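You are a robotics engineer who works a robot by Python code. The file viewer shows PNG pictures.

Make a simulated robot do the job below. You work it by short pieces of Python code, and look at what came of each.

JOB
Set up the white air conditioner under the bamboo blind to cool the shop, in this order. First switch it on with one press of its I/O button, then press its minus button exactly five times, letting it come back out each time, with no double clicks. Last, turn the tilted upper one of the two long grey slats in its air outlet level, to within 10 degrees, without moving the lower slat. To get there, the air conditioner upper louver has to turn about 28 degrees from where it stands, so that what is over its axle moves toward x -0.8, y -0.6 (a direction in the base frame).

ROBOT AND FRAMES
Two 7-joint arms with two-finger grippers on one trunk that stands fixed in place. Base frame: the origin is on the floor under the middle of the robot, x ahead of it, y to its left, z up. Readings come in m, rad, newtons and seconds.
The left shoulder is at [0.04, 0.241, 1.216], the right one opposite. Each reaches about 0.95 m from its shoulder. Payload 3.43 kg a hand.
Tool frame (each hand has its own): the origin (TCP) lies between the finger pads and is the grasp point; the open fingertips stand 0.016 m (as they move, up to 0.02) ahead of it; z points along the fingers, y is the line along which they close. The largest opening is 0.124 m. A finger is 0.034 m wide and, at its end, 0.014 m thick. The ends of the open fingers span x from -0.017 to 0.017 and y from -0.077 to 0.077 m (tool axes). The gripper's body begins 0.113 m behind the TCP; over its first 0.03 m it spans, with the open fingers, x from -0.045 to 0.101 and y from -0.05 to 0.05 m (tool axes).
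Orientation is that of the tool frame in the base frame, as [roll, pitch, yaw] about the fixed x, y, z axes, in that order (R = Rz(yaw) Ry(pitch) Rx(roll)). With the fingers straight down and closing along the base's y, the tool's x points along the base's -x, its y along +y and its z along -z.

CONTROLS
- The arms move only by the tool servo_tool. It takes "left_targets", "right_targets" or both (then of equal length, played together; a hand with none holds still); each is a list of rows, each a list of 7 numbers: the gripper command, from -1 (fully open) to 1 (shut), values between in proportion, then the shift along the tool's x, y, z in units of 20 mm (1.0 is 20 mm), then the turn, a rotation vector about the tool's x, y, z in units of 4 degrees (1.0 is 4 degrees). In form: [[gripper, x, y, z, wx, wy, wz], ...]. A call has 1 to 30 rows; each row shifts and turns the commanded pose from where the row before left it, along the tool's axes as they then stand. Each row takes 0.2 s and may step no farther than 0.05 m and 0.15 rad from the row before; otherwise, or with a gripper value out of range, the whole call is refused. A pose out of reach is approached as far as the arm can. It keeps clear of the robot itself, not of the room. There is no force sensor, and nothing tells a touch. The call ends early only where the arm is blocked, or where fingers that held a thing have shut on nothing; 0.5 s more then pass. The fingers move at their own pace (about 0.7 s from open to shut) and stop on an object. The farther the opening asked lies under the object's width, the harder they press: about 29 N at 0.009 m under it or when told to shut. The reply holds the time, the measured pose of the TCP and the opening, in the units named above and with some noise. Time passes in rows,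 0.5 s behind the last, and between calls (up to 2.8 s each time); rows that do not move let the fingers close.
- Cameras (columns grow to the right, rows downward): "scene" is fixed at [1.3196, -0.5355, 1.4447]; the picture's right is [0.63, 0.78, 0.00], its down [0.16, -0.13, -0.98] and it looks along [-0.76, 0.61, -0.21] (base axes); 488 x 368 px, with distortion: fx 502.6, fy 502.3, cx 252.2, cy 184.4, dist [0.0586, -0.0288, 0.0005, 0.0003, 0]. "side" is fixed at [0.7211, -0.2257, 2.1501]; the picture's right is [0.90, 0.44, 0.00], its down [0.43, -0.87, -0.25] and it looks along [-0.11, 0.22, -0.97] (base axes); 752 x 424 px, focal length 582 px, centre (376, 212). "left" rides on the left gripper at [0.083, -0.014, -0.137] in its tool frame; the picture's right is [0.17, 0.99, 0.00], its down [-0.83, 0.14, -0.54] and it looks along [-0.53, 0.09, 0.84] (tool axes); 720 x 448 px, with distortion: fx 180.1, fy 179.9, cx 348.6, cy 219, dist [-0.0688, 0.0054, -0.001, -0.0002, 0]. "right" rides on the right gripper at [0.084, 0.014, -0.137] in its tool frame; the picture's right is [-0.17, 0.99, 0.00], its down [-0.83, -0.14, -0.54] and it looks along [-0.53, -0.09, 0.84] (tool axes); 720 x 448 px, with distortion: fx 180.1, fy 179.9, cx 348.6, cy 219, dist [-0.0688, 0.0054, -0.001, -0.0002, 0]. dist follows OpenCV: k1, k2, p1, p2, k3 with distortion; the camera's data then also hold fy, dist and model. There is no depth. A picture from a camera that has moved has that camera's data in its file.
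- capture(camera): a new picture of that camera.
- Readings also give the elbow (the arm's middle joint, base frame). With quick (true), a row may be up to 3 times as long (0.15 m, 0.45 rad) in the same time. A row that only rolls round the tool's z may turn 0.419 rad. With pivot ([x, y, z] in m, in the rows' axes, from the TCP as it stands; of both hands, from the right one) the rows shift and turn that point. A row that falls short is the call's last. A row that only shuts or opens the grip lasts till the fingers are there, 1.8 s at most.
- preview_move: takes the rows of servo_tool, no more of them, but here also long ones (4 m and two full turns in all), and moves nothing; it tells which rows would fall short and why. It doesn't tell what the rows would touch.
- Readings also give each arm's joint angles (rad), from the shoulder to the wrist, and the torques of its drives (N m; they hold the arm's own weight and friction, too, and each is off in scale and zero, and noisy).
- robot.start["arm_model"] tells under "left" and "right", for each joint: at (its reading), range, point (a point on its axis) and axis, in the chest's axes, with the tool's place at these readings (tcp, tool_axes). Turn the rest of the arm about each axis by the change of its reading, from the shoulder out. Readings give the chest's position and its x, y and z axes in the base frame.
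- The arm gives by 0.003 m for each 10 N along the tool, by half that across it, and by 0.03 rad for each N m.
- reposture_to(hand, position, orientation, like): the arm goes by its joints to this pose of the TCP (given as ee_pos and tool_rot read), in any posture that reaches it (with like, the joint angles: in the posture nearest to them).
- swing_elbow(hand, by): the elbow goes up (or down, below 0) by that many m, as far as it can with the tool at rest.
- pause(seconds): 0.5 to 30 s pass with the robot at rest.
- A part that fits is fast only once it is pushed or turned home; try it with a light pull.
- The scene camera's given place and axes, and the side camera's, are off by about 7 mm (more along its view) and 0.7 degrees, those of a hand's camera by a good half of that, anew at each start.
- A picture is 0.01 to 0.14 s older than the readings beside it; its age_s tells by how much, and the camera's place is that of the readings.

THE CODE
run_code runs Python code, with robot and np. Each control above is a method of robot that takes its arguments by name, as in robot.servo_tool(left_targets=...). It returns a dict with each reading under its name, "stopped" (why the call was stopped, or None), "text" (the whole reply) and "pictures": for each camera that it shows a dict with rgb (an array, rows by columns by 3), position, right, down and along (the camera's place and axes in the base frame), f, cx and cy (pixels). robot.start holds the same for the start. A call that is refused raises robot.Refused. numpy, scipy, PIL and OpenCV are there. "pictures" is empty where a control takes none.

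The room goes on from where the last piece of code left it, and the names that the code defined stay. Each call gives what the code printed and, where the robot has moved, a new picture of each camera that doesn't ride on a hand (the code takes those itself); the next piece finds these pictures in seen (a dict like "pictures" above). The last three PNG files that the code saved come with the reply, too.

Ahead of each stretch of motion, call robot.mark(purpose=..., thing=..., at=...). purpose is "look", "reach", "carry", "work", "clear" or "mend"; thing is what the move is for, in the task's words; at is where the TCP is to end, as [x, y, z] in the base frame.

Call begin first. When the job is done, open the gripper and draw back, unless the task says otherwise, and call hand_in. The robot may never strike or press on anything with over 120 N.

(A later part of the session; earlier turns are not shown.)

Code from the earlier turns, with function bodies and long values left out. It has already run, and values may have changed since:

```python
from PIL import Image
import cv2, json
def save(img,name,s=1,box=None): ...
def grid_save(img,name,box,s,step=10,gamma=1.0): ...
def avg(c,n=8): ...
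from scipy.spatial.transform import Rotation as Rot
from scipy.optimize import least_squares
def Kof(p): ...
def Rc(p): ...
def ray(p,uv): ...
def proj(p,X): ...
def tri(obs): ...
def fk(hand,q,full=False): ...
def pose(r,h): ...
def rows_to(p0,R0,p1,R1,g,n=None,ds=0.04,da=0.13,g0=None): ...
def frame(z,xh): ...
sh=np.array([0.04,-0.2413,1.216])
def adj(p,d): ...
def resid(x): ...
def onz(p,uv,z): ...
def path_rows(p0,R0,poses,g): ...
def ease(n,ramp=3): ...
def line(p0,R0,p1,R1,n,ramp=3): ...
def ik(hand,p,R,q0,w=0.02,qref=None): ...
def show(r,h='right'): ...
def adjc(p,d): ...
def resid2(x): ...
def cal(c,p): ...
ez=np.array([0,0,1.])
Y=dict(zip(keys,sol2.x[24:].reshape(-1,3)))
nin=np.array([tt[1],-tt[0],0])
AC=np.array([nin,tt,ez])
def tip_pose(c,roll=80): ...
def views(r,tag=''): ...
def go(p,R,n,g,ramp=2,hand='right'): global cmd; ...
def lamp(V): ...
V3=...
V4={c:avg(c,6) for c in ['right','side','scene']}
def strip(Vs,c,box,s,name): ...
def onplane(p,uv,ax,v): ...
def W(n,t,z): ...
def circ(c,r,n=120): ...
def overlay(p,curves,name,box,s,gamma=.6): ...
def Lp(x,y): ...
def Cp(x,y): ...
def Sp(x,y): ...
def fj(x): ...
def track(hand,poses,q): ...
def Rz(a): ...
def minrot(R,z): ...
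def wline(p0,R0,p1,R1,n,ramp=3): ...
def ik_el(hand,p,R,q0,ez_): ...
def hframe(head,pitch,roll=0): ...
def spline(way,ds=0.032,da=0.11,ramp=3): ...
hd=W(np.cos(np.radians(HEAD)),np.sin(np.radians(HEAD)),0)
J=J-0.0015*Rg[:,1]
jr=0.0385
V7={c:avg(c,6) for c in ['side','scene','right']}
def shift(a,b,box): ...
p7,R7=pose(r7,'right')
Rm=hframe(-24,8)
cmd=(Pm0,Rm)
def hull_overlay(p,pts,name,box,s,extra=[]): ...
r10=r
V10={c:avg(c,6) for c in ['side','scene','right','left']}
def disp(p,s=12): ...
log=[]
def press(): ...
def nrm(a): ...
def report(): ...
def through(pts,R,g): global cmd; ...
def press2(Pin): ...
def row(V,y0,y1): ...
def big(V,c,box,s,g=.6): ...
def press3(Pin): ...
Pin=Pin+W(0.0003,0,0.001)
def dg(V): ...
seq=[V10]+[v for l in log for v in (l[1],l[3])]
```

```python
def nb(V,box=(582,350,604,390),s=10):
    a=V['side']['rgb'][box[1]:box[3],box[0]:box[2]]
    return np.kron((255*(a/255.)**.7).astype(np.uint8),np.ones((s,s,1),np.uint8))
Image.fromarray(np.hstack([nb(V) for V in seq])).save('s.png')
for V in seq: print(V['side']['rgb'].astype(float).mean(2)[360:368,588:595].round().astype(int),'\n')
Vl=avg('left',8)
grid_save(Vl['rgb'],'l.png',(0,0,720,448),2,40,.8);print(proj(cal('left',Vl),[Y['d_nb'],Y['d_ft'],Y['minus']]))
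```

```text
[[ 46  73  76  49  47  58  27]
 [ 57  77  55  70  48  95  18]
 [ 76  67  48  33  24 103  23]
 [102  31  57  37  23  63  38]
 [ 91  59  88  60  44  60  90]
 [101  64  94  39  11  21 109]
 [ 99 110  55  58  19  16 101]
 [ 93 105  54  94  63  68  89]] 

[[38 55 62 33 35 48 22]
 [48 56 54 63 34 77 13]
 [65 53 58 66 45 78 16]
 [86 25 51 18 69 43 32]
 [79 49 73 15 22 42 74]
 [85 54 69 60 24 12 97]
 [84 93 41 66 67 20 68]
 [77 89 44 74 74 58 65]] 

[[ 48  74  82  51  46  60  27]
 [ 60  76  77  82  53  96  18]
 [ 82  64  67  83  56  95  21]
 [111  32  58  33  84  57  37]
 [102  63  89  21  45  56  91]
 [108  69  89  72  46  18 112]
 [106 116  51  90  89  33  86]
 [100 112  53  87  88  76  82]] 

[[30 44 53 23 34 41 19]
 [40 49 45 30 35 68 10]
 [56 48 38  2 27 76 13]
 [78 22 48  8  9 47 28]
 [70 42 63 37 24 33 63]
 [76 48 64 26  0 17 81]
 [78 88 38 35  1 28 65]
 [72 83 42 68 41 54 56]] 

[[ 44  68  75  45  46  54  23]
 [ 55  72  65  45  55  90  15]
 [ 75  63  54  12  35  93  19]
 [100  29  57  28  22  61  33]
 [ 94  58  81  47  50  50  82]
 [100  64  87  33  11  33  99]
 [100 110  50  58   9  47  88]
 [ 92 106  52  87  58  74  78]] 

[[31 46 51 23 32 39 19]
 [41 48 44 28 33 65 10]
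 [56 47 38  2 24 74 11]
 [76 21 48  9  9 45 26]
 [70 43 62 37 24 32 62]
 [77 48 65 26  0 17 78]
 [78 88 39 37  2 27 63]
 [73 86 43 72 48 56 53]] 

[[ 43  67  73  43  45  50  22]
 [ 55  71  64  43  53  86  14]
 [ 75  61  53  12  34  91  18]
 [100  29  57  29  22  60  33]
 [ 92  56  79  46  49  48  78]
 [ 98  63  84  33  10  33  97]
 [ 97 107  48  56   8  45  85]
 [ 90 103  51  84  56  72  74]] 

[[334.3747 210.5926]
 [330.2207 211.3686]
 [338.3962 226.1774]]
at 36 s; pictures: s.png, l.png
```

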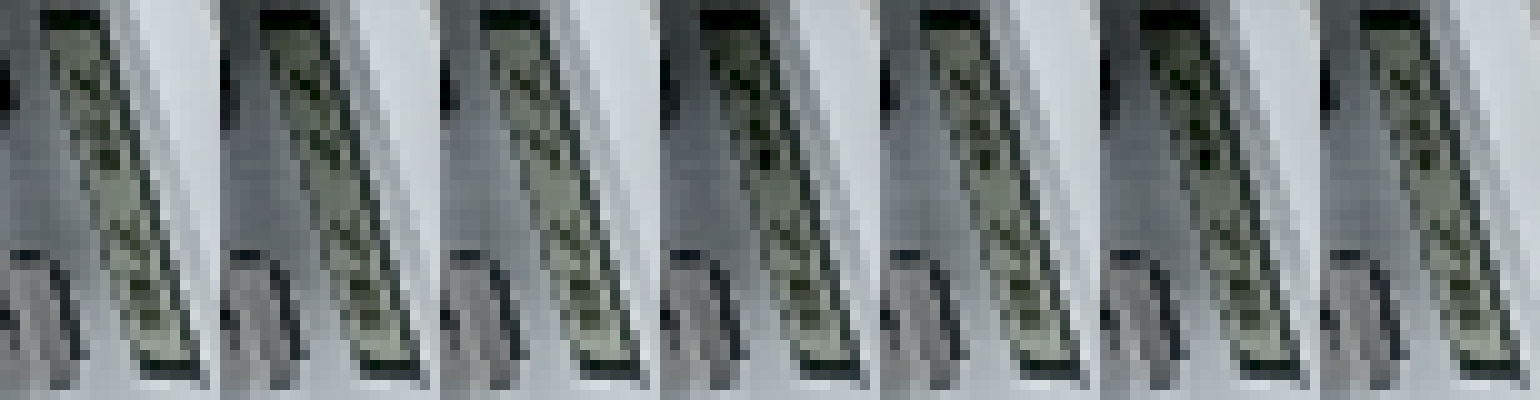

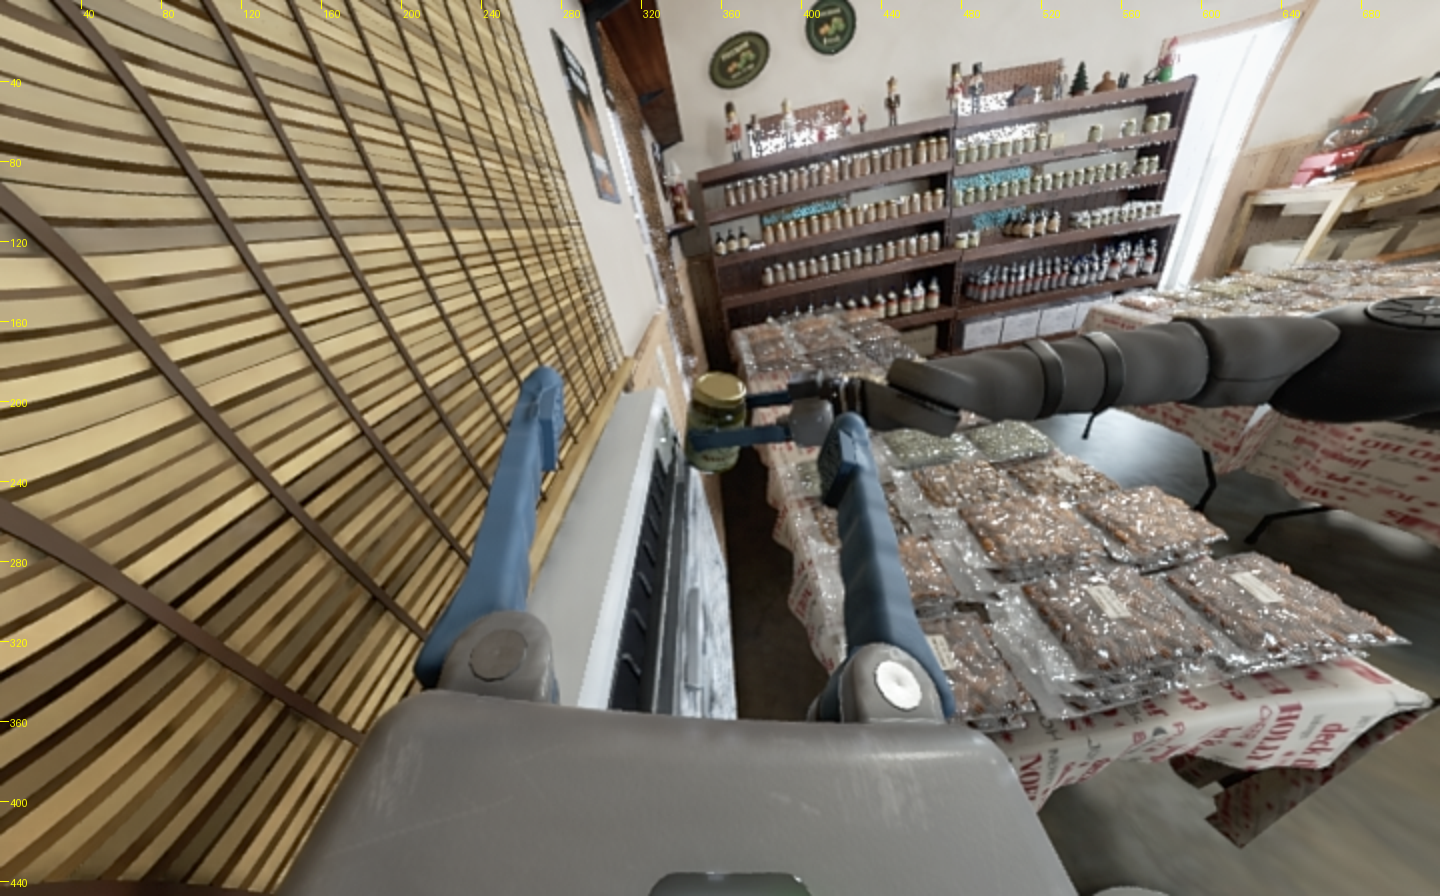

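```python
a=(V10['side']['rgb'].astype(float).mean(2)/255)**2.2
e=[]
for y in range(350,385):
    x0=int(round(600.5+(y-350)*0.325));s=a[y,x0-3:x0+6];e.append(x0-3+((s-s[-1])/(s[0]-s[-1])).sum())
print(np.round(e,2))
print(V10['side']['rgb'].astype(float).mean(2)[350:366,597:611].round().astype(int))
for nm,V in [('out',log[1][3]),('in1',log[0][1]),('in2',log[1][1]),('in3',log[2][1])]:
    print(nm);print(np.hstack([V['scene']['rgb'].astype(float).mean(2)[312:331,399:410],np.zeros((19,1))-1,V['side']['rgb'].astype(float).mean(2)[347:366,574:586]]).round().astype(int))
```

```text
191 188 190 194 128 135 137 139 139 140]
 [140 202 196 192 190 188 187 189 158 133 136 138 140 140]
 [137 192 196 192 189 187 185 185 169 129 136 137 138 139]
 [131 175 200 193 189 186 184 184 189 128 134 137 137 138]
 [131 152 199 193 189 186 183 181 185 127 132 135 137 137]
 [146 149 199 192 188 186 184 181 182 151 131 134 136 137]
 [150 138 180 192 189 186 184 180 181 163 126 133 136 138]
 [151 146 173 193 187 185 184 181 180 183 126 133 135 137]]
out
[[ 38  12  14  13  12   0   0  53  97 100  99  -1  62  60  56  56  56  49  50  49  49  50  50  52]
 [ 29  28  32  31  29  20   7  53  94  98  99  -1  59  56  54  54  54  46  48  49  50  50  49  52]
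 [ 24  38  48  49  48  38  12  63  90  93  97  -1  57  55  55  59  56  50  48  48  52  53  53  55]
 [ 35  48  47  45  46  42  15  64  88  88  88  -1  70  74  57  30  14  41  48  46  48  48  49  54]
 [ 37  53  48  47  47  48  19  64  97  92  98  -1  39  45  37  11  10  17  32  52  51  47  49  48]
 [ 22  43  49  48  49  50  21  52  74  87  98  -1  33  34  51   7   5   3   1  22  52  47  50  59]
 [ 25  47  49  46  47  49  23   0   8  72 109  -1  35  32  47  19   9  15   0   3  55  45  47  55]
 [ 27  46  49  46  45  46  28   0   2  71 115  -1  36  10  26  37  14  13   6   1  45  44  45  53]
 [ 23  48  57  53  52  51  31   3   0  52 124  -1  36  15  11  38  14  16  17   0  33  52  53  59]
 [ 63  50  70  69  78  83  61  12   0  32 137  -1  32  28   2  43  14  18  19   0  13  55  52  58]
 [ 38  51  71  61  78  83  62  12   0  34 151  -1  30  35   1  33  32  23  31   7   4  60  57  62]
 [ 46  53  73  59  64  70  59  13   0  34 159  -1  34  30   6  29  36  22  26  17   0  35  62  66]
 [ 44  54  73  53  51  54  45   9   0  29 152  -1  36  26  13   5  55  26  31  33   1  29  65  69]
 [ 49  60  60  55  53  54  37   4   0  34 167  -1  46  26  27  18  53  31  28  27   0  18  71  64]
 [ 54  65  59  55  54  56  29   0   0  33 169  -1  46  36  26  40  43  38  27  28  23  59  69  68]
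 [ 48  67  60  55  53  56  29   0   0  31 168  -1  51  40  32  40  45  53  26  28  34  71  69  75]
 [ 47  65  60  55  53  56  29   0   0  43 167  -1  52  53  46  43  47  64  39  40  73  76  71  79]
 [ 45  57  52  49  48  52  26   0   0  56 164  -1  58  60  56  65  66  77  97 104  86  71  72  78]
 [ 48  57  84  97  74  60  38  13   0  53 166  -1  65  62  69  72  82  81 101 100 103  74  69  79]]
in1
[[ 32   3   6   5   3   0   0  47  88  87  87  -1  48  45  44  42  41  41  35  35  36  38  39  40]
 [ 24   2  20  18  14   9   7  45  84  85  86  -1  45  43  39  39  39  37  33  33  34  35  37  38]
 [ 14   0  34  30  24  22  17  57  83  79  84  -1  48  43  41  43  47  37  35  31  33  37  39  39]
 [  9   0  39  23  23  23  18  59  81  81  81  -1  19  16  42  31  16  16  33  32  28  31  35  38]
 [  5   1  55  26  24  23  20  51  83  83  86  -1  20   0  14  19  11   9  12  34  29  28  36  33]
 [ 11   0  63  26  24  24  23  43  64  80  88  -1  29  15   0  19   3   4   2  11  32  28  32  41]
 [ 21   1  61  25  23  24  23  15   6  64  96  -1  24  48   2  12   5   6   4   1  34  29  31  40]
 [ 30   6  55  31  25  23  25  21   2  60 102  -1  53  34   0   2   9   7   6   1  23  32  33  40]
 [ 45  20  45  39  28  27  24  25   0  47 108  -1  64  72  21   0   3   7   7   5  14  34  34  40]
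 [ 48  29  40  50  46  43  43  40   0  28 118  -1  84  71  39   0   1  13   8   9   2  37  42  47]
 [ 36  38  35  47  47  42  42  42   0  28 128  -1  97  72  76   8   0  10  11   9   3  42  49  51]
 [ 27  32  36  42  38  37  37  37   0  26 127  -1  96  78  80  10   0   7  12  10   0  24  56  56]
 [ 21  20  34  39  28  25  27  28   0  23 124  -1  92  75  88  32   0   3  14  12   9  23  56  57]
 [ 18  11  43  32  31  26  27  26   0  28 145  -1  79  75  83  59   3  10  12  10  11  17  63  54]
 [ 17  13  47  30  29  23  24  19   0  28 146  -1  87  83  74  81   9   7  19   9   9  29  64  60]
 [ 37  30  50  29  24  21  22  17   0  26 145  -1  96  95  85  65   6   0  17  13  14  36  63  61]
 [ 72  40  54  27  21  17  19  15   0  35 142  -1 112 109  97  63  18  16  24  34  49  61  65  62]
 [ 83  42  54  23  14  11  14  11   0  44 138  -1 107 117 107  77  75  49  64  84  72  62  65  61]
 [ 76  43  62  83  61  34  36  19   0  42 141  -1 107 109 116  82  60  57  69  84  82  58  61  61]]
in2
[[ 33   2   6   7   6   0   0  46  88  82  83  -1  41  40  40  38  36  34  35  32  34  36  36  35]
 [ 25   1  19  19  15  11   5  44  82  81  81  -1  36  36  38  36  36  34  33  32  33  33  34  35]
 [ 16   1  35  30  25  23  16  56  80  79  82  -1  32  38  37  39  45  33  32  31  30  31  32  35]
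 [  7   1  42  26  25  23  20  56  80  81  81  -1  45  63  40  34  18  18  34  31  29  31  33  37]
 [  1   3  52  27  25  23  20  59  84  81  83  -1  23   3   7  21  13  11  12  35  30  30  33  30]
 [  7  13  61  26  25  24  23  45  65  79  89  -1  49   0   0  15   6   6   4   9  31  29  32  40]
 [  3   7  57  25  25  25  25  13   7  63  96  -1  95  17   0   9   8   5   7   1  34  27  30  36]
 [ 20   1  56  26  25  24  25  19   2  60 102  -1  69  54   2   3  11   8  13   0  21  27  29  34]
 [ 37   1  50  32  27  26  24  20   0  47 108  -1  57  59   3   0   4  10   9   7  13  30  29  34]
 [ 42   4  34  49  45  42  43  40   0  26 117  -1  78  87  11   0   3  14  10  13   1  29  31  36]
 [ 41  11  23  43  50  42  42  43   0  28 129  -1  74  87  24   0   2  18  12  14   2  33  33  37]
 [ 43  21  17  45  42  38  39  37   0  25 127  -1  73  77  60   3   1  10  15  17   1  13  38  42]
 [ 43  26  16  45  31  26  29  25   0  23 123  -1  44  73 100  13   0   7  15  15   8  12  39  43]
 [ 39  29  13  36  33  28  28  21   0  28 146  -1  60 105 153  29   0  14  13  13  13  10  52  47]
 [ 32  33  14  31  28  24  23  20   0  27 145  -1  94 119 142  24   6  17  12  11  10  23  53  52]
 [ 22  23  15  30  25  21  22  17   0  26 143  -1  94 143 157  29   3  12  17  17  17  40  55  55]
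 [ 19  20  21  25  20  18  19  12   0  34 139  -1 112 130 120  22  16  18  32  39  47  59  58  57]
 [ 18  19  24  21  13  12  14   6   0  43 134  -1  91 132 132  46  53  48  75  78  68  59  61  56]
 [ 20  31  41  90  61  35  36  28   0  40 138  -1 102 127 140  48  55  53  85  80  77  58  59  59]]
in3
[[ 28   3   6   6   4   0   0  47  88  81  82  -1  42  42  40  37  35  34  32  34  34  34  36  36]
 [ 20   2  17  16  13   9   3  44  82  80  82  -1  37  36  38  37  36  34  33  31  32  35  33  34]
 [  7   0  28  24  22  21  15  54  81  78  82  -1  35  36  37  37  45  33  31  29  29  31  32  35]
 [  6   6  37  24  21  22  17  55  82  80  81  -1  51  62  44  31  17  17  34  30  29  30  33  35]
 [  2   9  43  21  23  23  19  56  82  82  83  -1  52  10  13  19  13  11  11  32  27  27  32  29]
 [  2  13  43  25  24  23  20  52  64  80  89  -1  63   4   0  18   7   7   1   8  29  25  30  37]
 [  5   8  42  26  25  23  23  12   6  64  97  -1  55  20   0  15   7   7   8   0  31  26  28  34]
 [ 10   0  42  25  24  23  25  12   1  60 103  -1  69  35   0   8  12   9  13   0  20  27  28  32]
 [ 21   0  42  31  28  26  23  18   0  49 112  -1  74  66   5   0  11  10  10   4  12  29  27  31]
 [ 28   8  36  47  48  46  49  43   0  28 121  -1  91  95  13   0   4  13  12  14   0  29  34  38]
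 [ 37  16  21  45  50  46  46  46   0  29 131  -1  87  95  14   0   2  19  14  15   1  33  37  39]
 [ 36  21  17  43  43  40  44  41   0  27 130  -1  87  89  48   0   2  14  14  16   0  15  45  47]
 [ 36  22  14  42  34  31  33  28   0  23 126  -1  87  70  94  13   0  12  18  16   7  15  45  48]
 [ 38  26  14  36  36  30  31  26   0  30 148  -1  78  98 128  22   2  16  15  16  12  15  57  51]
 [ 35  23  15  37  34  29  32  25   0  28 147  -1  82 113 117  17   7  20  13  13   9  27  59  55]
 [ 29  20  13  34  34  28  30  20   0  26 146  -1  97 149 128  20  11  26  19  20  19  46  63  60]
 [ 23  20  18  30  28  24  26  16   0  34 142  -1 117 147 107  23  25  22  33  40  48  56  63  63]
 [ 22  21  23  29  22  18  20   7   0  45 141  -1  97 145  78  42  56  54  73  79  70  62  61  59]
 [ 22  25  35  89  63  38  39  28   0  43 144  -1 102 140  87  51  60  58  81  80  83  63  61  62]]
at 36 s; pictures: none, as the robot has not moved
```

```python
def sc(V): 
    a=V['scene']['rgb'].astype(float).mean(2);return a[282:304,407:412]
o=[sc(V) for V in [V10]+[l[3] for l in log]];i_=[sc(l[1]) for l in log]
sep=np.zeros((22,1))+999
print(np.hstack([o[0],sep,o[1]-o[0],sep,o[2]-o[1],sep,o[3]-o[2],sep,i_[2]-i_[1]]).round().astype(int))
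```

```text
[[123 110  66  22 150 999   2   3   0   0  -1 999  -7  -7  -4  -1 -10 999  -7  -5  -2   0   0 999  -1   0   0  -1   5]
 [120 111  89  23 116 999   2   1   1   0   1 999  -7  -6  -5  -1  -8 999  -6  -5  -3   0  -1 999   0   0   1   0   1]
 [122 105  93  24  83 999   0   1  -1   0   1 999  -8  -6  -5   0  -6 999  -5  -3  -4  -1   0 999   0   0   2  -1   0]
 [123 105  95  26  72 999   1  -1  -1   0  -1 999 -10  -6  -5  -1  -4 999  -5  -3  -2  -1   1 999   0   1   1   0   1]
 [125 107  86  44  33 999   1   0   0   2   1 999  -9  -8  -5  -3  -2 999  -5  -3  -2  -2   1 999   2   1   5   2  -1]
 [126 105  78  66  28 999   3   0  -4   0   1 999  -9  -6   1  -3  -1 999  -5  -4  -2  -2  -1 999   4   0   2   4  -2]
 [124 101  64  80  26 999   4   2  -1   2   1 999 -10  -7   1  -4  -1 999  -4  -3  -2  -2  -1 999   3   1   2   1  -1]
 [126  98  58  92  27 999   0   2   3   2  -1 999 -10  -8  -5  -7  -1 999  -4   0   0  -2   0 999   2   2   1   2   0]
 [125  93  59  97  21 999   0   1   3   0   0 999  -8  -6  -7  -7  -1 999  -5  -3  -1  -2  -1 999   2   1   0   2   0]
 [130  91  59 102  39 999   1  -1   4  -1  -1 999 -12  -5  -6  -5  -2 999  -5  -3  -1  -2   0 999   2   2   2   0  -1]
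 [130  99  65  97  67 999   1   0   0  -1  -1 999 -13  -8  -2  -4  -3 999  -3  -2  -1  -2  -1 999   1   1   0   0   0]
 [130 100  60  84  79 999   1   2  10   2   0 999 -12  -8  -5  -3  -2 999  -3  -2   0  -2  -2 999   0   0  -1  -1   1]
 [134 102  71  77  91 999   0   3  12   0   1 999 -12 -10 -10  -4  -3 999  -4  -1   0   0  -1 999   0   0  -1   0   0]
 [132 104  84  78 110 999  -1   2   7   0  -1 999  -7  -8 -12  -3  -1 999  -4  -2  -1   0  -1 999   1   0   0   0  -2]
 [128  96  81  86 111 999   2   4  17   2   0 999  -9  -6 -19  -6  -3 999  -3  -2  -1   0   0 999  -2  -1   1   0   0]
 [128 103  79  82 106 999   2   1   5   0   0 999  -9  -7  -9  -3  -2 999   0   0   0  -1   0 999  -4  -3  -3  -1  -1]
 [129 107  77  70  88 999   3   2   7   2  -1 999  -6  -5  -9  -3  -1 999  -1   0   1   0   1 999  -4  -2  -1  -1  -1]
 [127 112  82  69  83 999   3   1   6   2   0 999  -5  -5  -8  -2  -1 999   0   0   1   1   1 999  -3  -1   0   1   0]
 [121 114  93  76  83 999   5   2   2   2   2 999  -6  -5  -4  -2  -2 999   0   0   1   1   2 999  -3  -2   0  -1   0]
 [119 109 108  85  84 999   5   6   3   3   2 999  -5  -6  -3  -1  -2 999  -1   0   1   1   2 999  -5  -3   0  -1   1]
 [118 112 108 102  93 999   7   6   5   3   2 999  -5  -6  -3  -2  -1 999  -1   0  -1  -1  -1 999  -4  -3  -2  -2  -1]
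 [116 115 109  98  94 999   4   4   4   4   4 999  -6  -4  -3  -1  -2 999  -2  -2  -1  -3  -2 999  -2  -3  -5  -3  -1]]
at 36 s; pictures: none, as the robot has not moved
```

```python
# jar frame in the tool frame at the grasp
Jc=R7.T@(J+0.0025*hd+0.9815*ez-p7);Ja=R7.T@ez
c10=cal('right',V10['right']);p10,R10=pose(r10,'right')
camT=dict(c10);camT['position']=R10.T@(c10['position']-p10)
for k in ['right','down','along']: camT[k]=R10.T@c10[k]
def gry(p): 
    g=cv2.cvtColor(p['rgb'],cv2.COLOR_RGB2GRAY).astype(np.float32);g=g/(cv2.GaussianBlur(g,(0,0),6)+3);return np.clip(g*150,0,255).astype(np.uint8)
mask=np.zeros((448,720),np.uint8);cv2.fillPoly(mask,[np.array([(308,156),(345,138),(378,140),(390,222),(312,232)])],255)
f0=cv2.goodFeaturesToTrack(gry(V10['right']),120,0.03,4,mask=mask)
def oncyl(uv):
    o,d=ray(camT,uv);M=np.eye(3)-np.outer(Ja,Ja);a=M@(o-Jc);b=M@d
    s=np.roots([b@b,2*a@b,a@a-jr**2]).real.min();return o+s*d
X0=np.array([oncyl(f[0]) for f in f0])
def jar_motion(V):
    f1,s,e=cv2.calcOpticalFlowPyrLK(gry(V10['right']),gry(V['right']),f0,None,winSize=(15,15),maxLevel=2)
    m=s[:,0]>0
    so=least_squares(lambda x:(proj(camT,Rot.from_rotvec(x[3:]).apply(X0[m])+x[:3])-f1[m,0]).ravel(),np.zeros(6),loss='cauchy',f_scale=0.5,x_scale=[.001]*3+[.02]*3)
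    print('move mm',so.x[:3]*1000,'deg',np.degrees(so.x[3:]),'res',np.median(np.abs(so.fun)).round(2));return so.x[:3],Rot.from_rotvec(so.x[3:]).as_matrix()
jar_motion(V7)
for l in log: dT,dR=jar_motion(l[3])
prof=[(0,0.02),(0,0.035),(0.0012,0.0373),(0.0035,0.0385)]+[(z,0.0385) for z in np.arange(0.008,0.092,0.004)]+[(0.11,0.033),(0.1225,0.033)]
JT0=(np.vstack([circ(J+0.0025*hd+(0.9815+z)*ez,rr,180) for z,rr in prof])-p7)@R7
JT3=JT0@dR.T+dT
pb,Rb=pose(log[-1][2],'right')
hull_overlay(cal('scene',log[-1][3]['scene']),pb+JT3@Rb.T,'c.png',(280,210,440,368),6)
hull_overlay(cal('side',log[-1][3]['side']),pb+JT3@Rb.T,'s.png',(490,300,630,420),7)
Q=(pb+JT3@Rb.T)@AC.T;print('rim now',Q[Q[:,0].argmax()])
for head,pitch in [(-21,-12),(-20,-12),(-22,-12)]:
    Rn=hframe(head,pitch);Q=JT3@Rn.T@AC.T;i=Q[:,0].argmax()
    Pn=Y['minus']-Rn@JT3[i]
    ps=line(*cmd,Pn-0.010*nin,Rn,7,2)+[(Pn+0.006*nin,Rn)]
    print(head,pitch,Q[i],np.linalg.norm(Pn+0.004*nin-.245*Rn[:,2]-sh),robot.preview_move(right_targets=path_rows(*cmd,ps,1))['text'])
```

```text
move mm [-0.0444  0.0913 -0.2501] deg [-0.1223 -0.4638 -0.1118] res 0.08
move mm [ 0.1226  0.3957 -0.0946] deg [0.794  4.7592 1.0239] res 0.12
move mm [0.6366 0.3198 0.1468] deg [ 2.3792 10.253   2.5377] res 0.28
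move mm [0.7087 0.2386 0.1581] deg [ 2.8062 10.9361  2.7832] res 0.31
rim now [ 0.7475 -0.6745  1.1615]
-21 -12 [ 0.0704 -0.0078 -0.0284] 0.691204052990302 every row is in reach
-20 -12 [ 0.0706 -0.0078 -0.0281] 0.6919728816882394 every row is in reach
-22 -12 [ 0.0703 -0.009  -0.0284] 0.689908498152692 every row is in reach
at 36 s; pictures: scene, side, c.png, s.png
```

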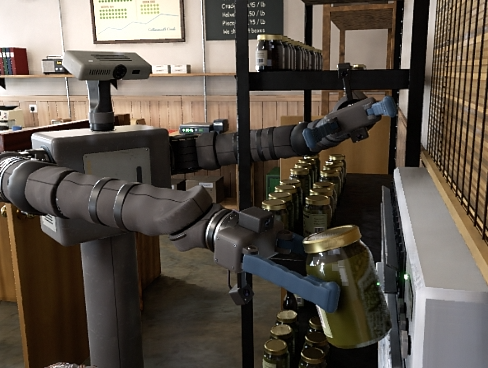

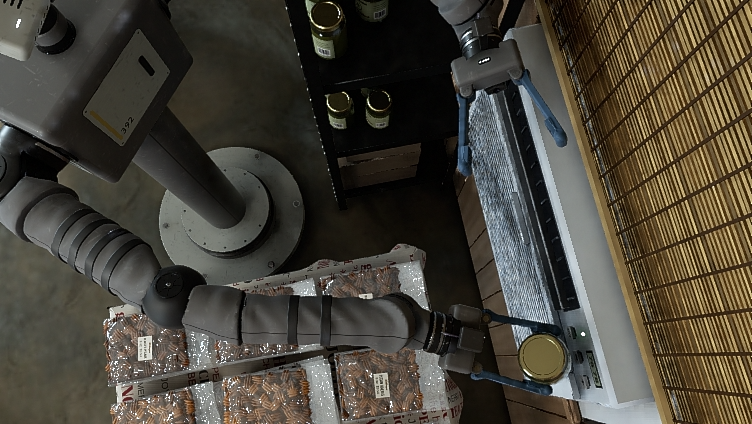

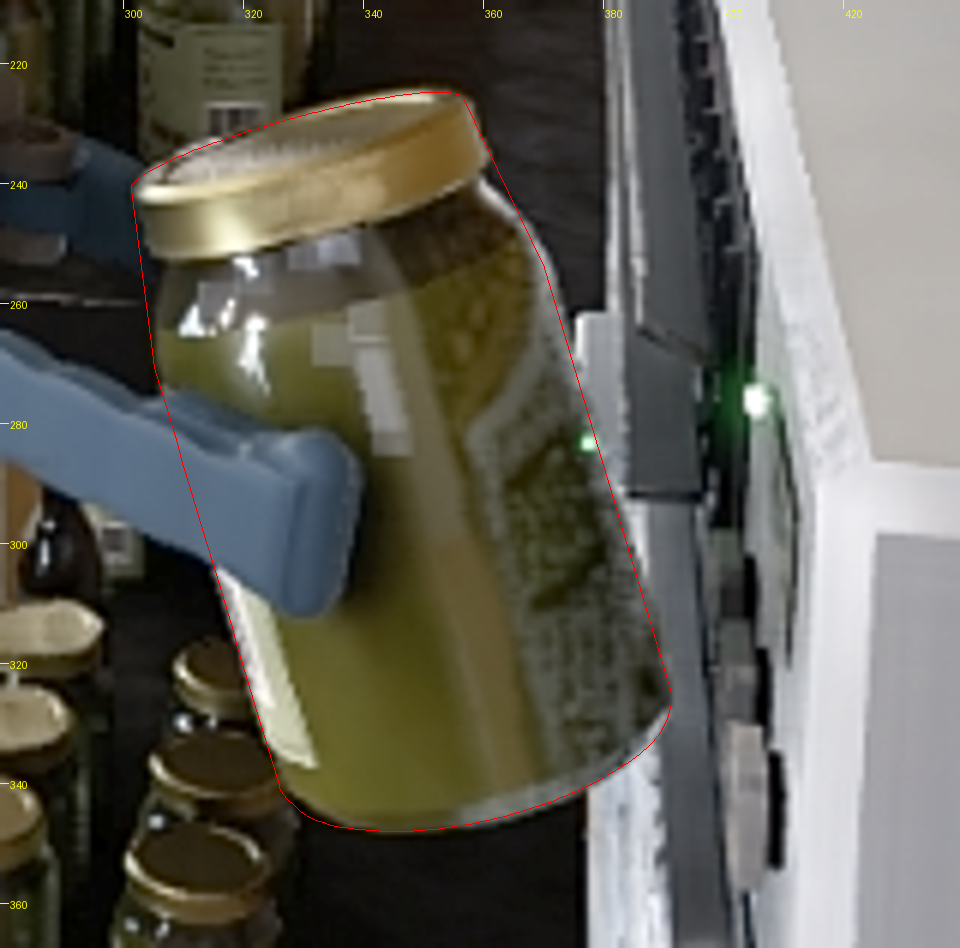

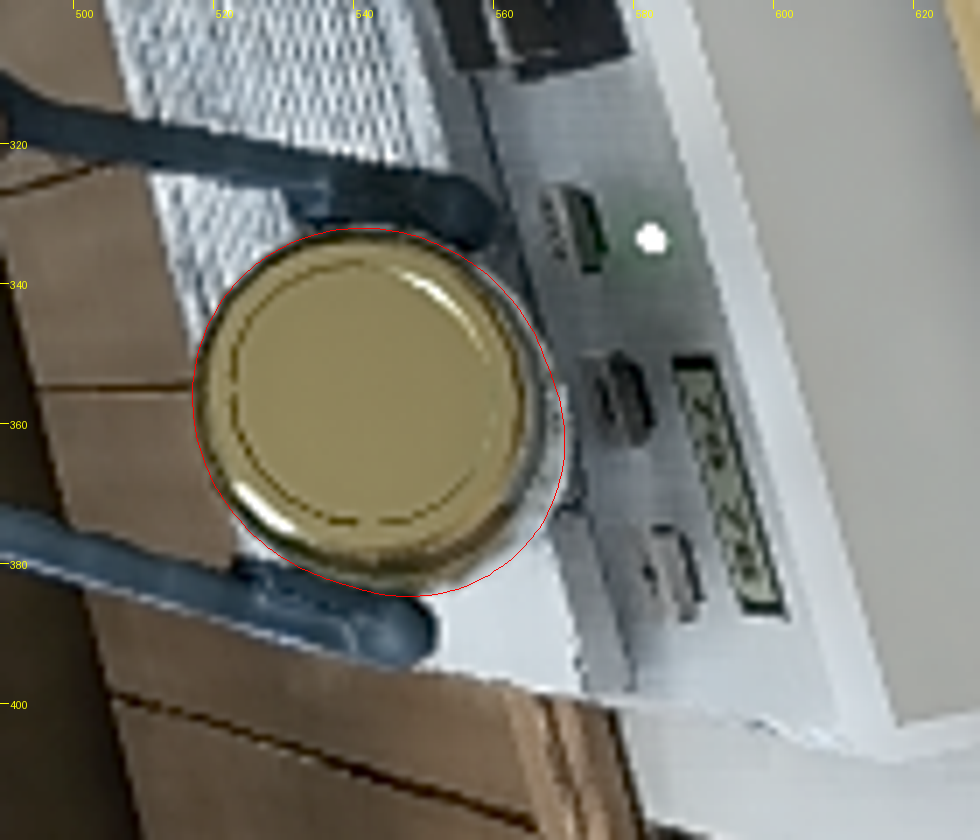

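```python
Rn=hframe(-20,-12);Q=JT3@Rn.T@AC.T;rimT=JT3[Q[:,0].argmax()];Pn=Y['minus']-Rn@rimT
ps=line(*cmd,Pn-0.008*nin,Rn,9,2)
ps=[(p-0.010*np.sin(np.pi*(i+1)/9)*nin,R) for i,(p,R) in enumerate(ps)]
rows=path_rows(*cmd,ps,1);pv=robot.preview_move(right_targets=rows+path_rows(*ps[-1],[(Pn+0.006*nin,Rn)],1))['text'];print(pv)
if pv.startswith('every'):
    robot.mark(purpose='mend',thing='jar that turned in the grip, at the minus button',at=ps[-1][0].tolist())
    r=robot.servo_tool(right_targets=rows);cmd=ps[-1];show(r);r11=r
    V11={c:avg(c,8) for c in ['scene','side','right']}
    pb,Rb=pose(r,'right');print(AC@(pb-cmd[0]),Rot.from_matrix(Rn@Rb.T).as_rotvec(),AC@(pb+Rb@rimT));jar_motion(V11)
    hull_overlay(cal('scene',V11['scene']),pb+JT3@Rb.T,'c.png',(280,210,440,368),6)
    hull_overlay(cal('side',V11['side']),pb+JT3@Rb.T,'s.png',(490,300,630,420),7)
    grid_save(V11['right']['rgb'],'r.png',(240,80,500,330),4,20,.8)
```

```text
every row is in reach
None 38.6 {'ee_pos': [0.9444, -0.1185, 1.195], 'tool_rot': [0.002, 1.367, 0.309], 'opening': 0.0763, 'joint angles': [1.227, 0.129, -0.691, 0.665, -2.733, -0.042, -2.829], 'joint torques': [35.8, -0.07, 6.43, 11.15, -0.02, -2.25, 0.02], 'elbow': [0.3907, -0.2674, 1.1143]}
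[0.0006 0.0018 0.0002] [ 0.0013 -0.0055 -0.0029] [ 0.7484 -0.6756  1.1665]
move mm [0.7618 0.1058 0.6748] deg [ 3.1445 11.4625  2.8697] res 0.29
at 39 s; pictures: scene, side, c.png, s.png, r.png
```

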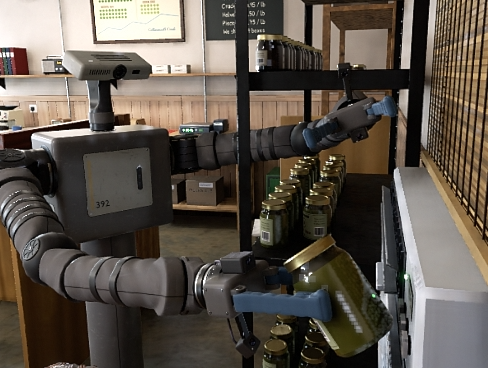

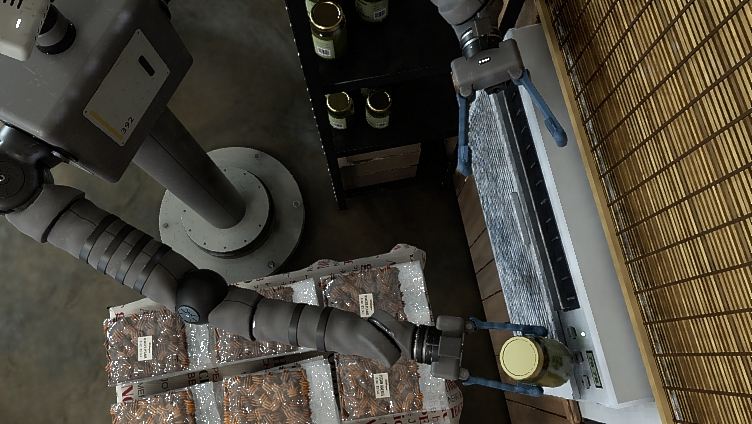

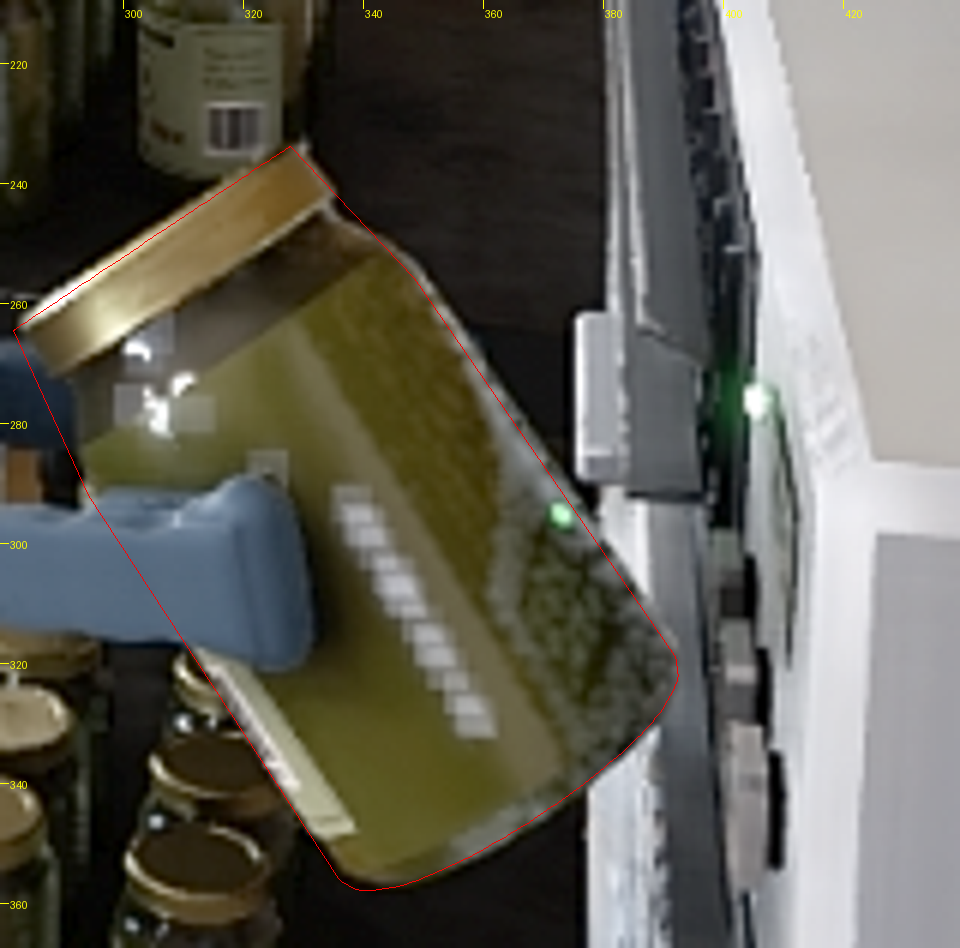

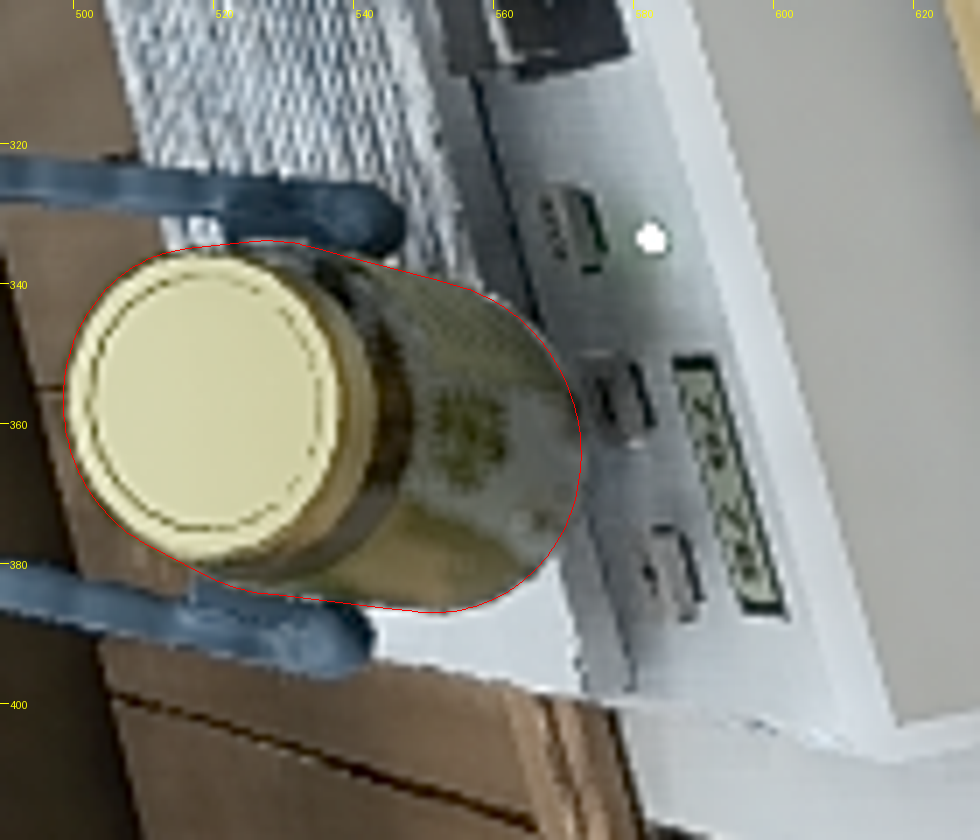

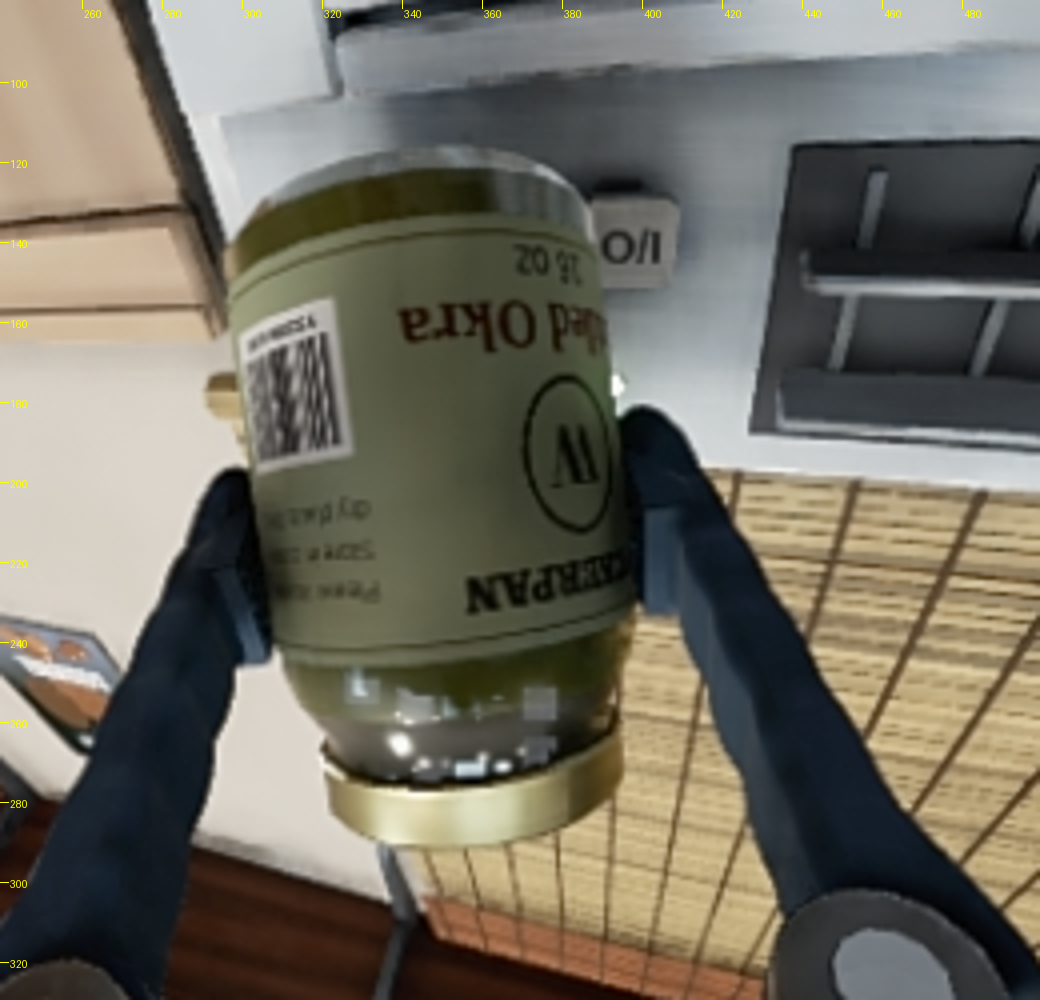

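```python
Pout=cmd[0].copy()
def press4(Pin):
    robot.mark(purpose='work',thing='minus button',at=Pin.tolist())
    ra=go(Pin,Rn,3,1,0);Va={c:avg(c,4) for c in ['scene','side']}
    rb=go(Pout,Rn,2,1,0);Vb={c:avg(c,12) for c in ['scene','side','right']}
    log.append((ra,Va,rb,Vb));jar_motion(Vb)
    for x in (ra,rb): p,R=pose(x,'right');print(AC@(p+R@rimT))
    print(row(Va,319,323),row(Vb,319,323))
Pin=Pout+W(0.012,-0.0015,-0.003)
press4(Pin);report()
Image.fromarray(np.hstack([nb(V) for V in [V10]+[l[3] for l in log[:3]]+[V11]+[l[3] for l in log[3:]]])).save('s.png')
```

```text
None 40.0 {'ee_pos': [0.956, -0.1142, 1.1931], 'tool_rot': [-0.016, 1.363, 0.293], 'opening': 0.0763, 'joint angles': [1.3, 0.086, -0.784, 0.489, -2.686, -0.161, -2.74], 'joint torques': [35.69, -3.04, 5.02, 10.15, 0.09, -1.95, 0.07], 'elbow': [0.3996, -0.2533, 1.1409]}
None 41.0 {'ee_pos': [0.9456, -0.1175, 1.1946], 'tool_rot': [-0.01, 1.362, 0.297], 'opening': 0.0763, 'joint angles': [1.227, 0.12, -0.682, 0.651, -2.721, -0.056, -2.848], 'joint torques': [35.03, -0.81, 6.45, 11.44, -0.12, -2.36, 0.03], 'elbow': [0.3938, -0.2677, 1.1167]}
move mm [-4.0077 -0.9311 -2.1602] deg [ 7.7289 -6.1638  3.1414] res 4.01
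[ 0.7603 -0.6792  1.1648]
[ 0.7501 -0.6757  1.1664]
[ 43.  51.  53.  41.  17.   7.  11.   1.  38.  58.  53.  47.  43.  62. 132. 138. 105. 155.] [ 63.  64.   7.  29.  32.  52. 107. 108. 107. 107.  79.  14.   1.  54. 143. 143. 108. 162.]
at 41 s; pictures: scene, side, d.png, c.png, s.png
```

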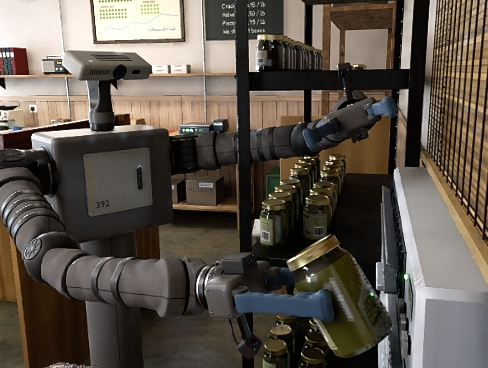

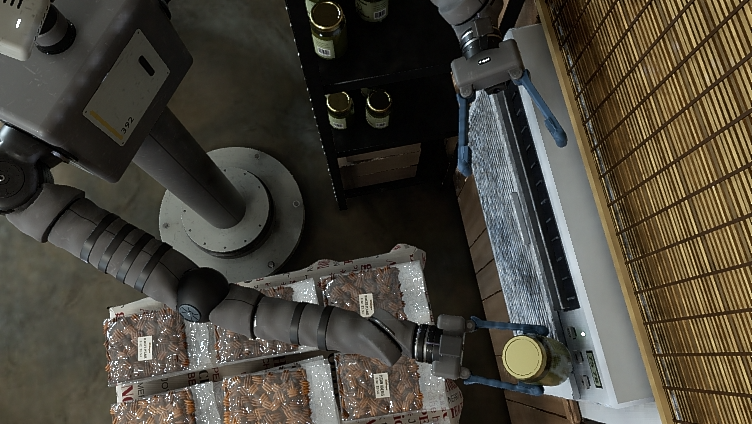

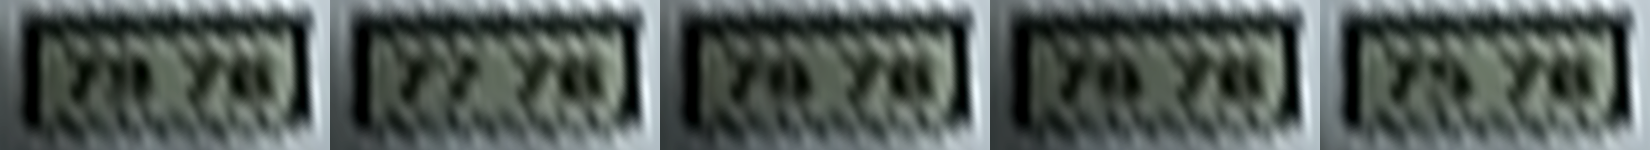

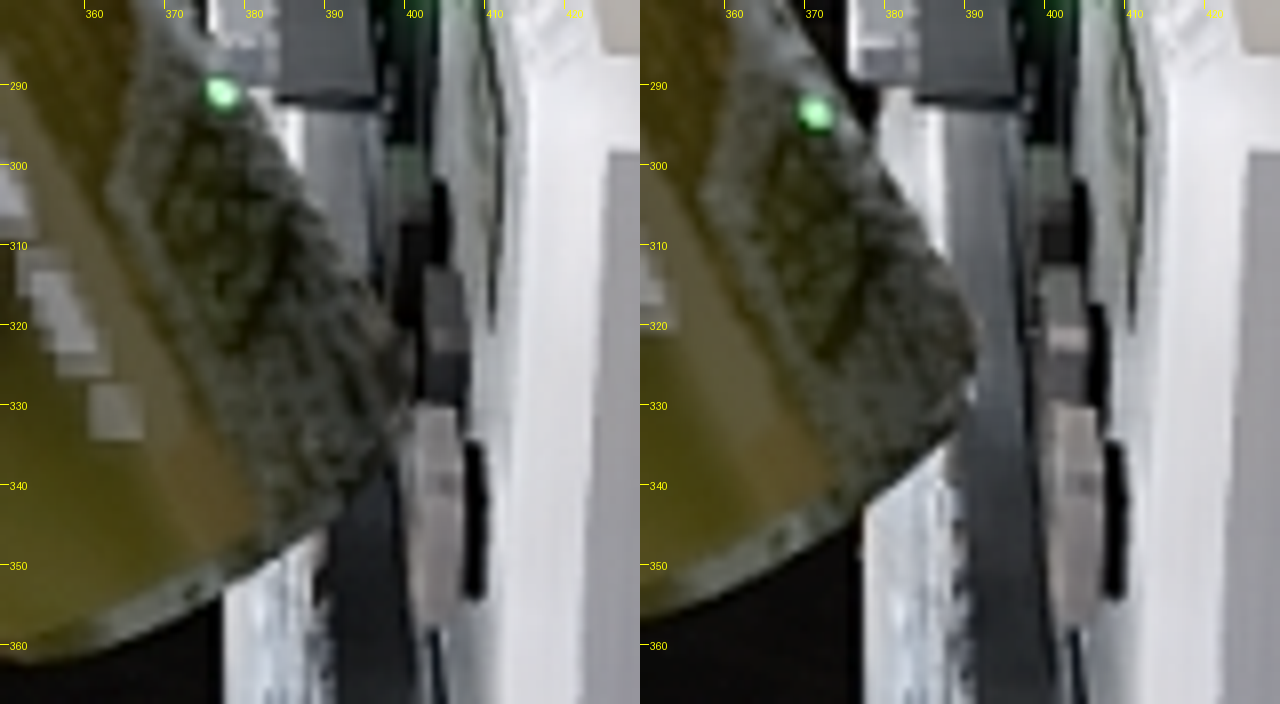

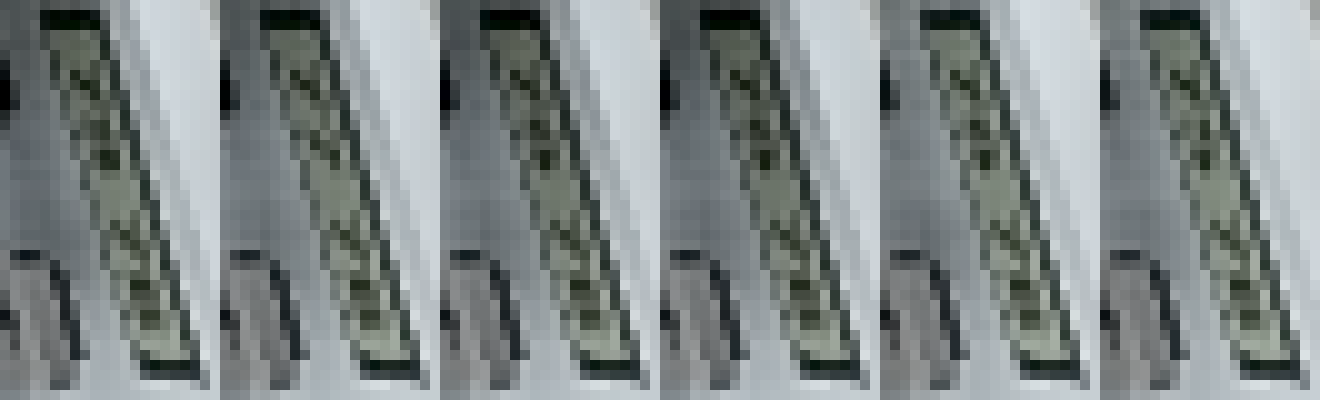

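```python
def jar_motion(V,x0=None):
    global xj
    x=xj.copy() if x0 is None else x0
    yy,xx=np.mgrid[100:270,280:420]
    best=None
    for dy in [0,3,6,9]:
        xi=x+np.r_[0,0,0,np.radians([.25*dy,dy,.25*dy])]
        g=proj(camT,Rot.from_rotvec(xi[3:]).apply(X0)+xi[:3]).astype(np.float32)[:,None]
        f1,s,e=cv2.calcOpticalFlowPyrLK(gry(V10['right']),gry(V['right']),f0,g.copy(),winSize=(15,15),maxLevel=0,flags=cv2.OPTFLOW_USE_INITIAL_FLOW)
        m=s[:,0]>0
        so=least_squares(lambda x:(proj(camT,Rot.from_rotvec(x[3:]).apply(X0[m])+x[:3])-f1[m,0]).ravel(),xi,loss='cauchy',f_scale=0.5,x_scale=[.001]*3+[.02]*3)
        c=np.median(np.abs(so.fun))
        if best is None or c<best[0]: best=(c,so.x)
    xj=best[1];print('move mm',xj[:3]*1000,'deg',np.degrees(xj[3:]),'res',round(best[0],2));return xj[:3],Rot.from_rotvec(xj[3:]).as_matrix()
xj=np.r_[0.0007,0.0002,0.0003,np.radians([3,11,2.8])]
jar_motion(log[-1][3])
Pin=Pin+W(0.0005,0,0.001);Pout=Pout+W(0.001,0,0.002)
press4(Pin);report()
Image.fromarray(np.hstack([nb(V) for V in [V10,log[0][3],V11]+[l[3] for l in log[3:]]])).save('s.png')
```

```text
move mm [ 1.0852 -0.0854  0.2511] deg [ 4.8783 15.4866  4.047 ] res 0.29
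None 42.1 {'ee_pos': [0.9558, -0.1129, 1.1926], 'tool_rot': [-0.01, 1.368, 0.294], 'opening': 0.0763, 'joint angles': [1.293, 0.087, -0.77, 0.51, -2.683, -0.138, -2.768], 'joint torques': [35.95, -1.86, 5.48, 10.99, -0.04, -2.04, -0.02], 'elbow': [0.4001, -0.2526, 1.1357]}
None 43.0 {'ee_pos': [0.9479, -0.1178, 1.1975], 'tool_rot': [-0.011, 1.362, 0.293], 'opening': 0.0763, 'joint angles': [1.241, 0.122, -0.703, 0.632, -2.707, -0.066, -2.836], 'joint torques': [35.94, -0.2, 6.27, 10.83, -0.01, -2.25, 0.05], 'elbow': [0.3921, -0.2642, 1.1198]}
move mm [0.8691 0.0436 0.2681] deg [ 4.8816 15.6373  3.9782] res 0.28
[ 0.7608 -0.6784  1.164 ]
[ 0.7517 -0.6775  1.1693]
[ 45.  44.  39.  22.  16.  10.   8.   2.  36.  69.  62.  55.  51.  69. 135. 142. 107. 158.] [ 64.  65.   6.  29.  32.  49. 103. 103.  98.  99.  74.  13.   1.  52. 140. 140. 106. 161.]
at 43 s; pictures: scene, side, d.png, c.png, s.png
```

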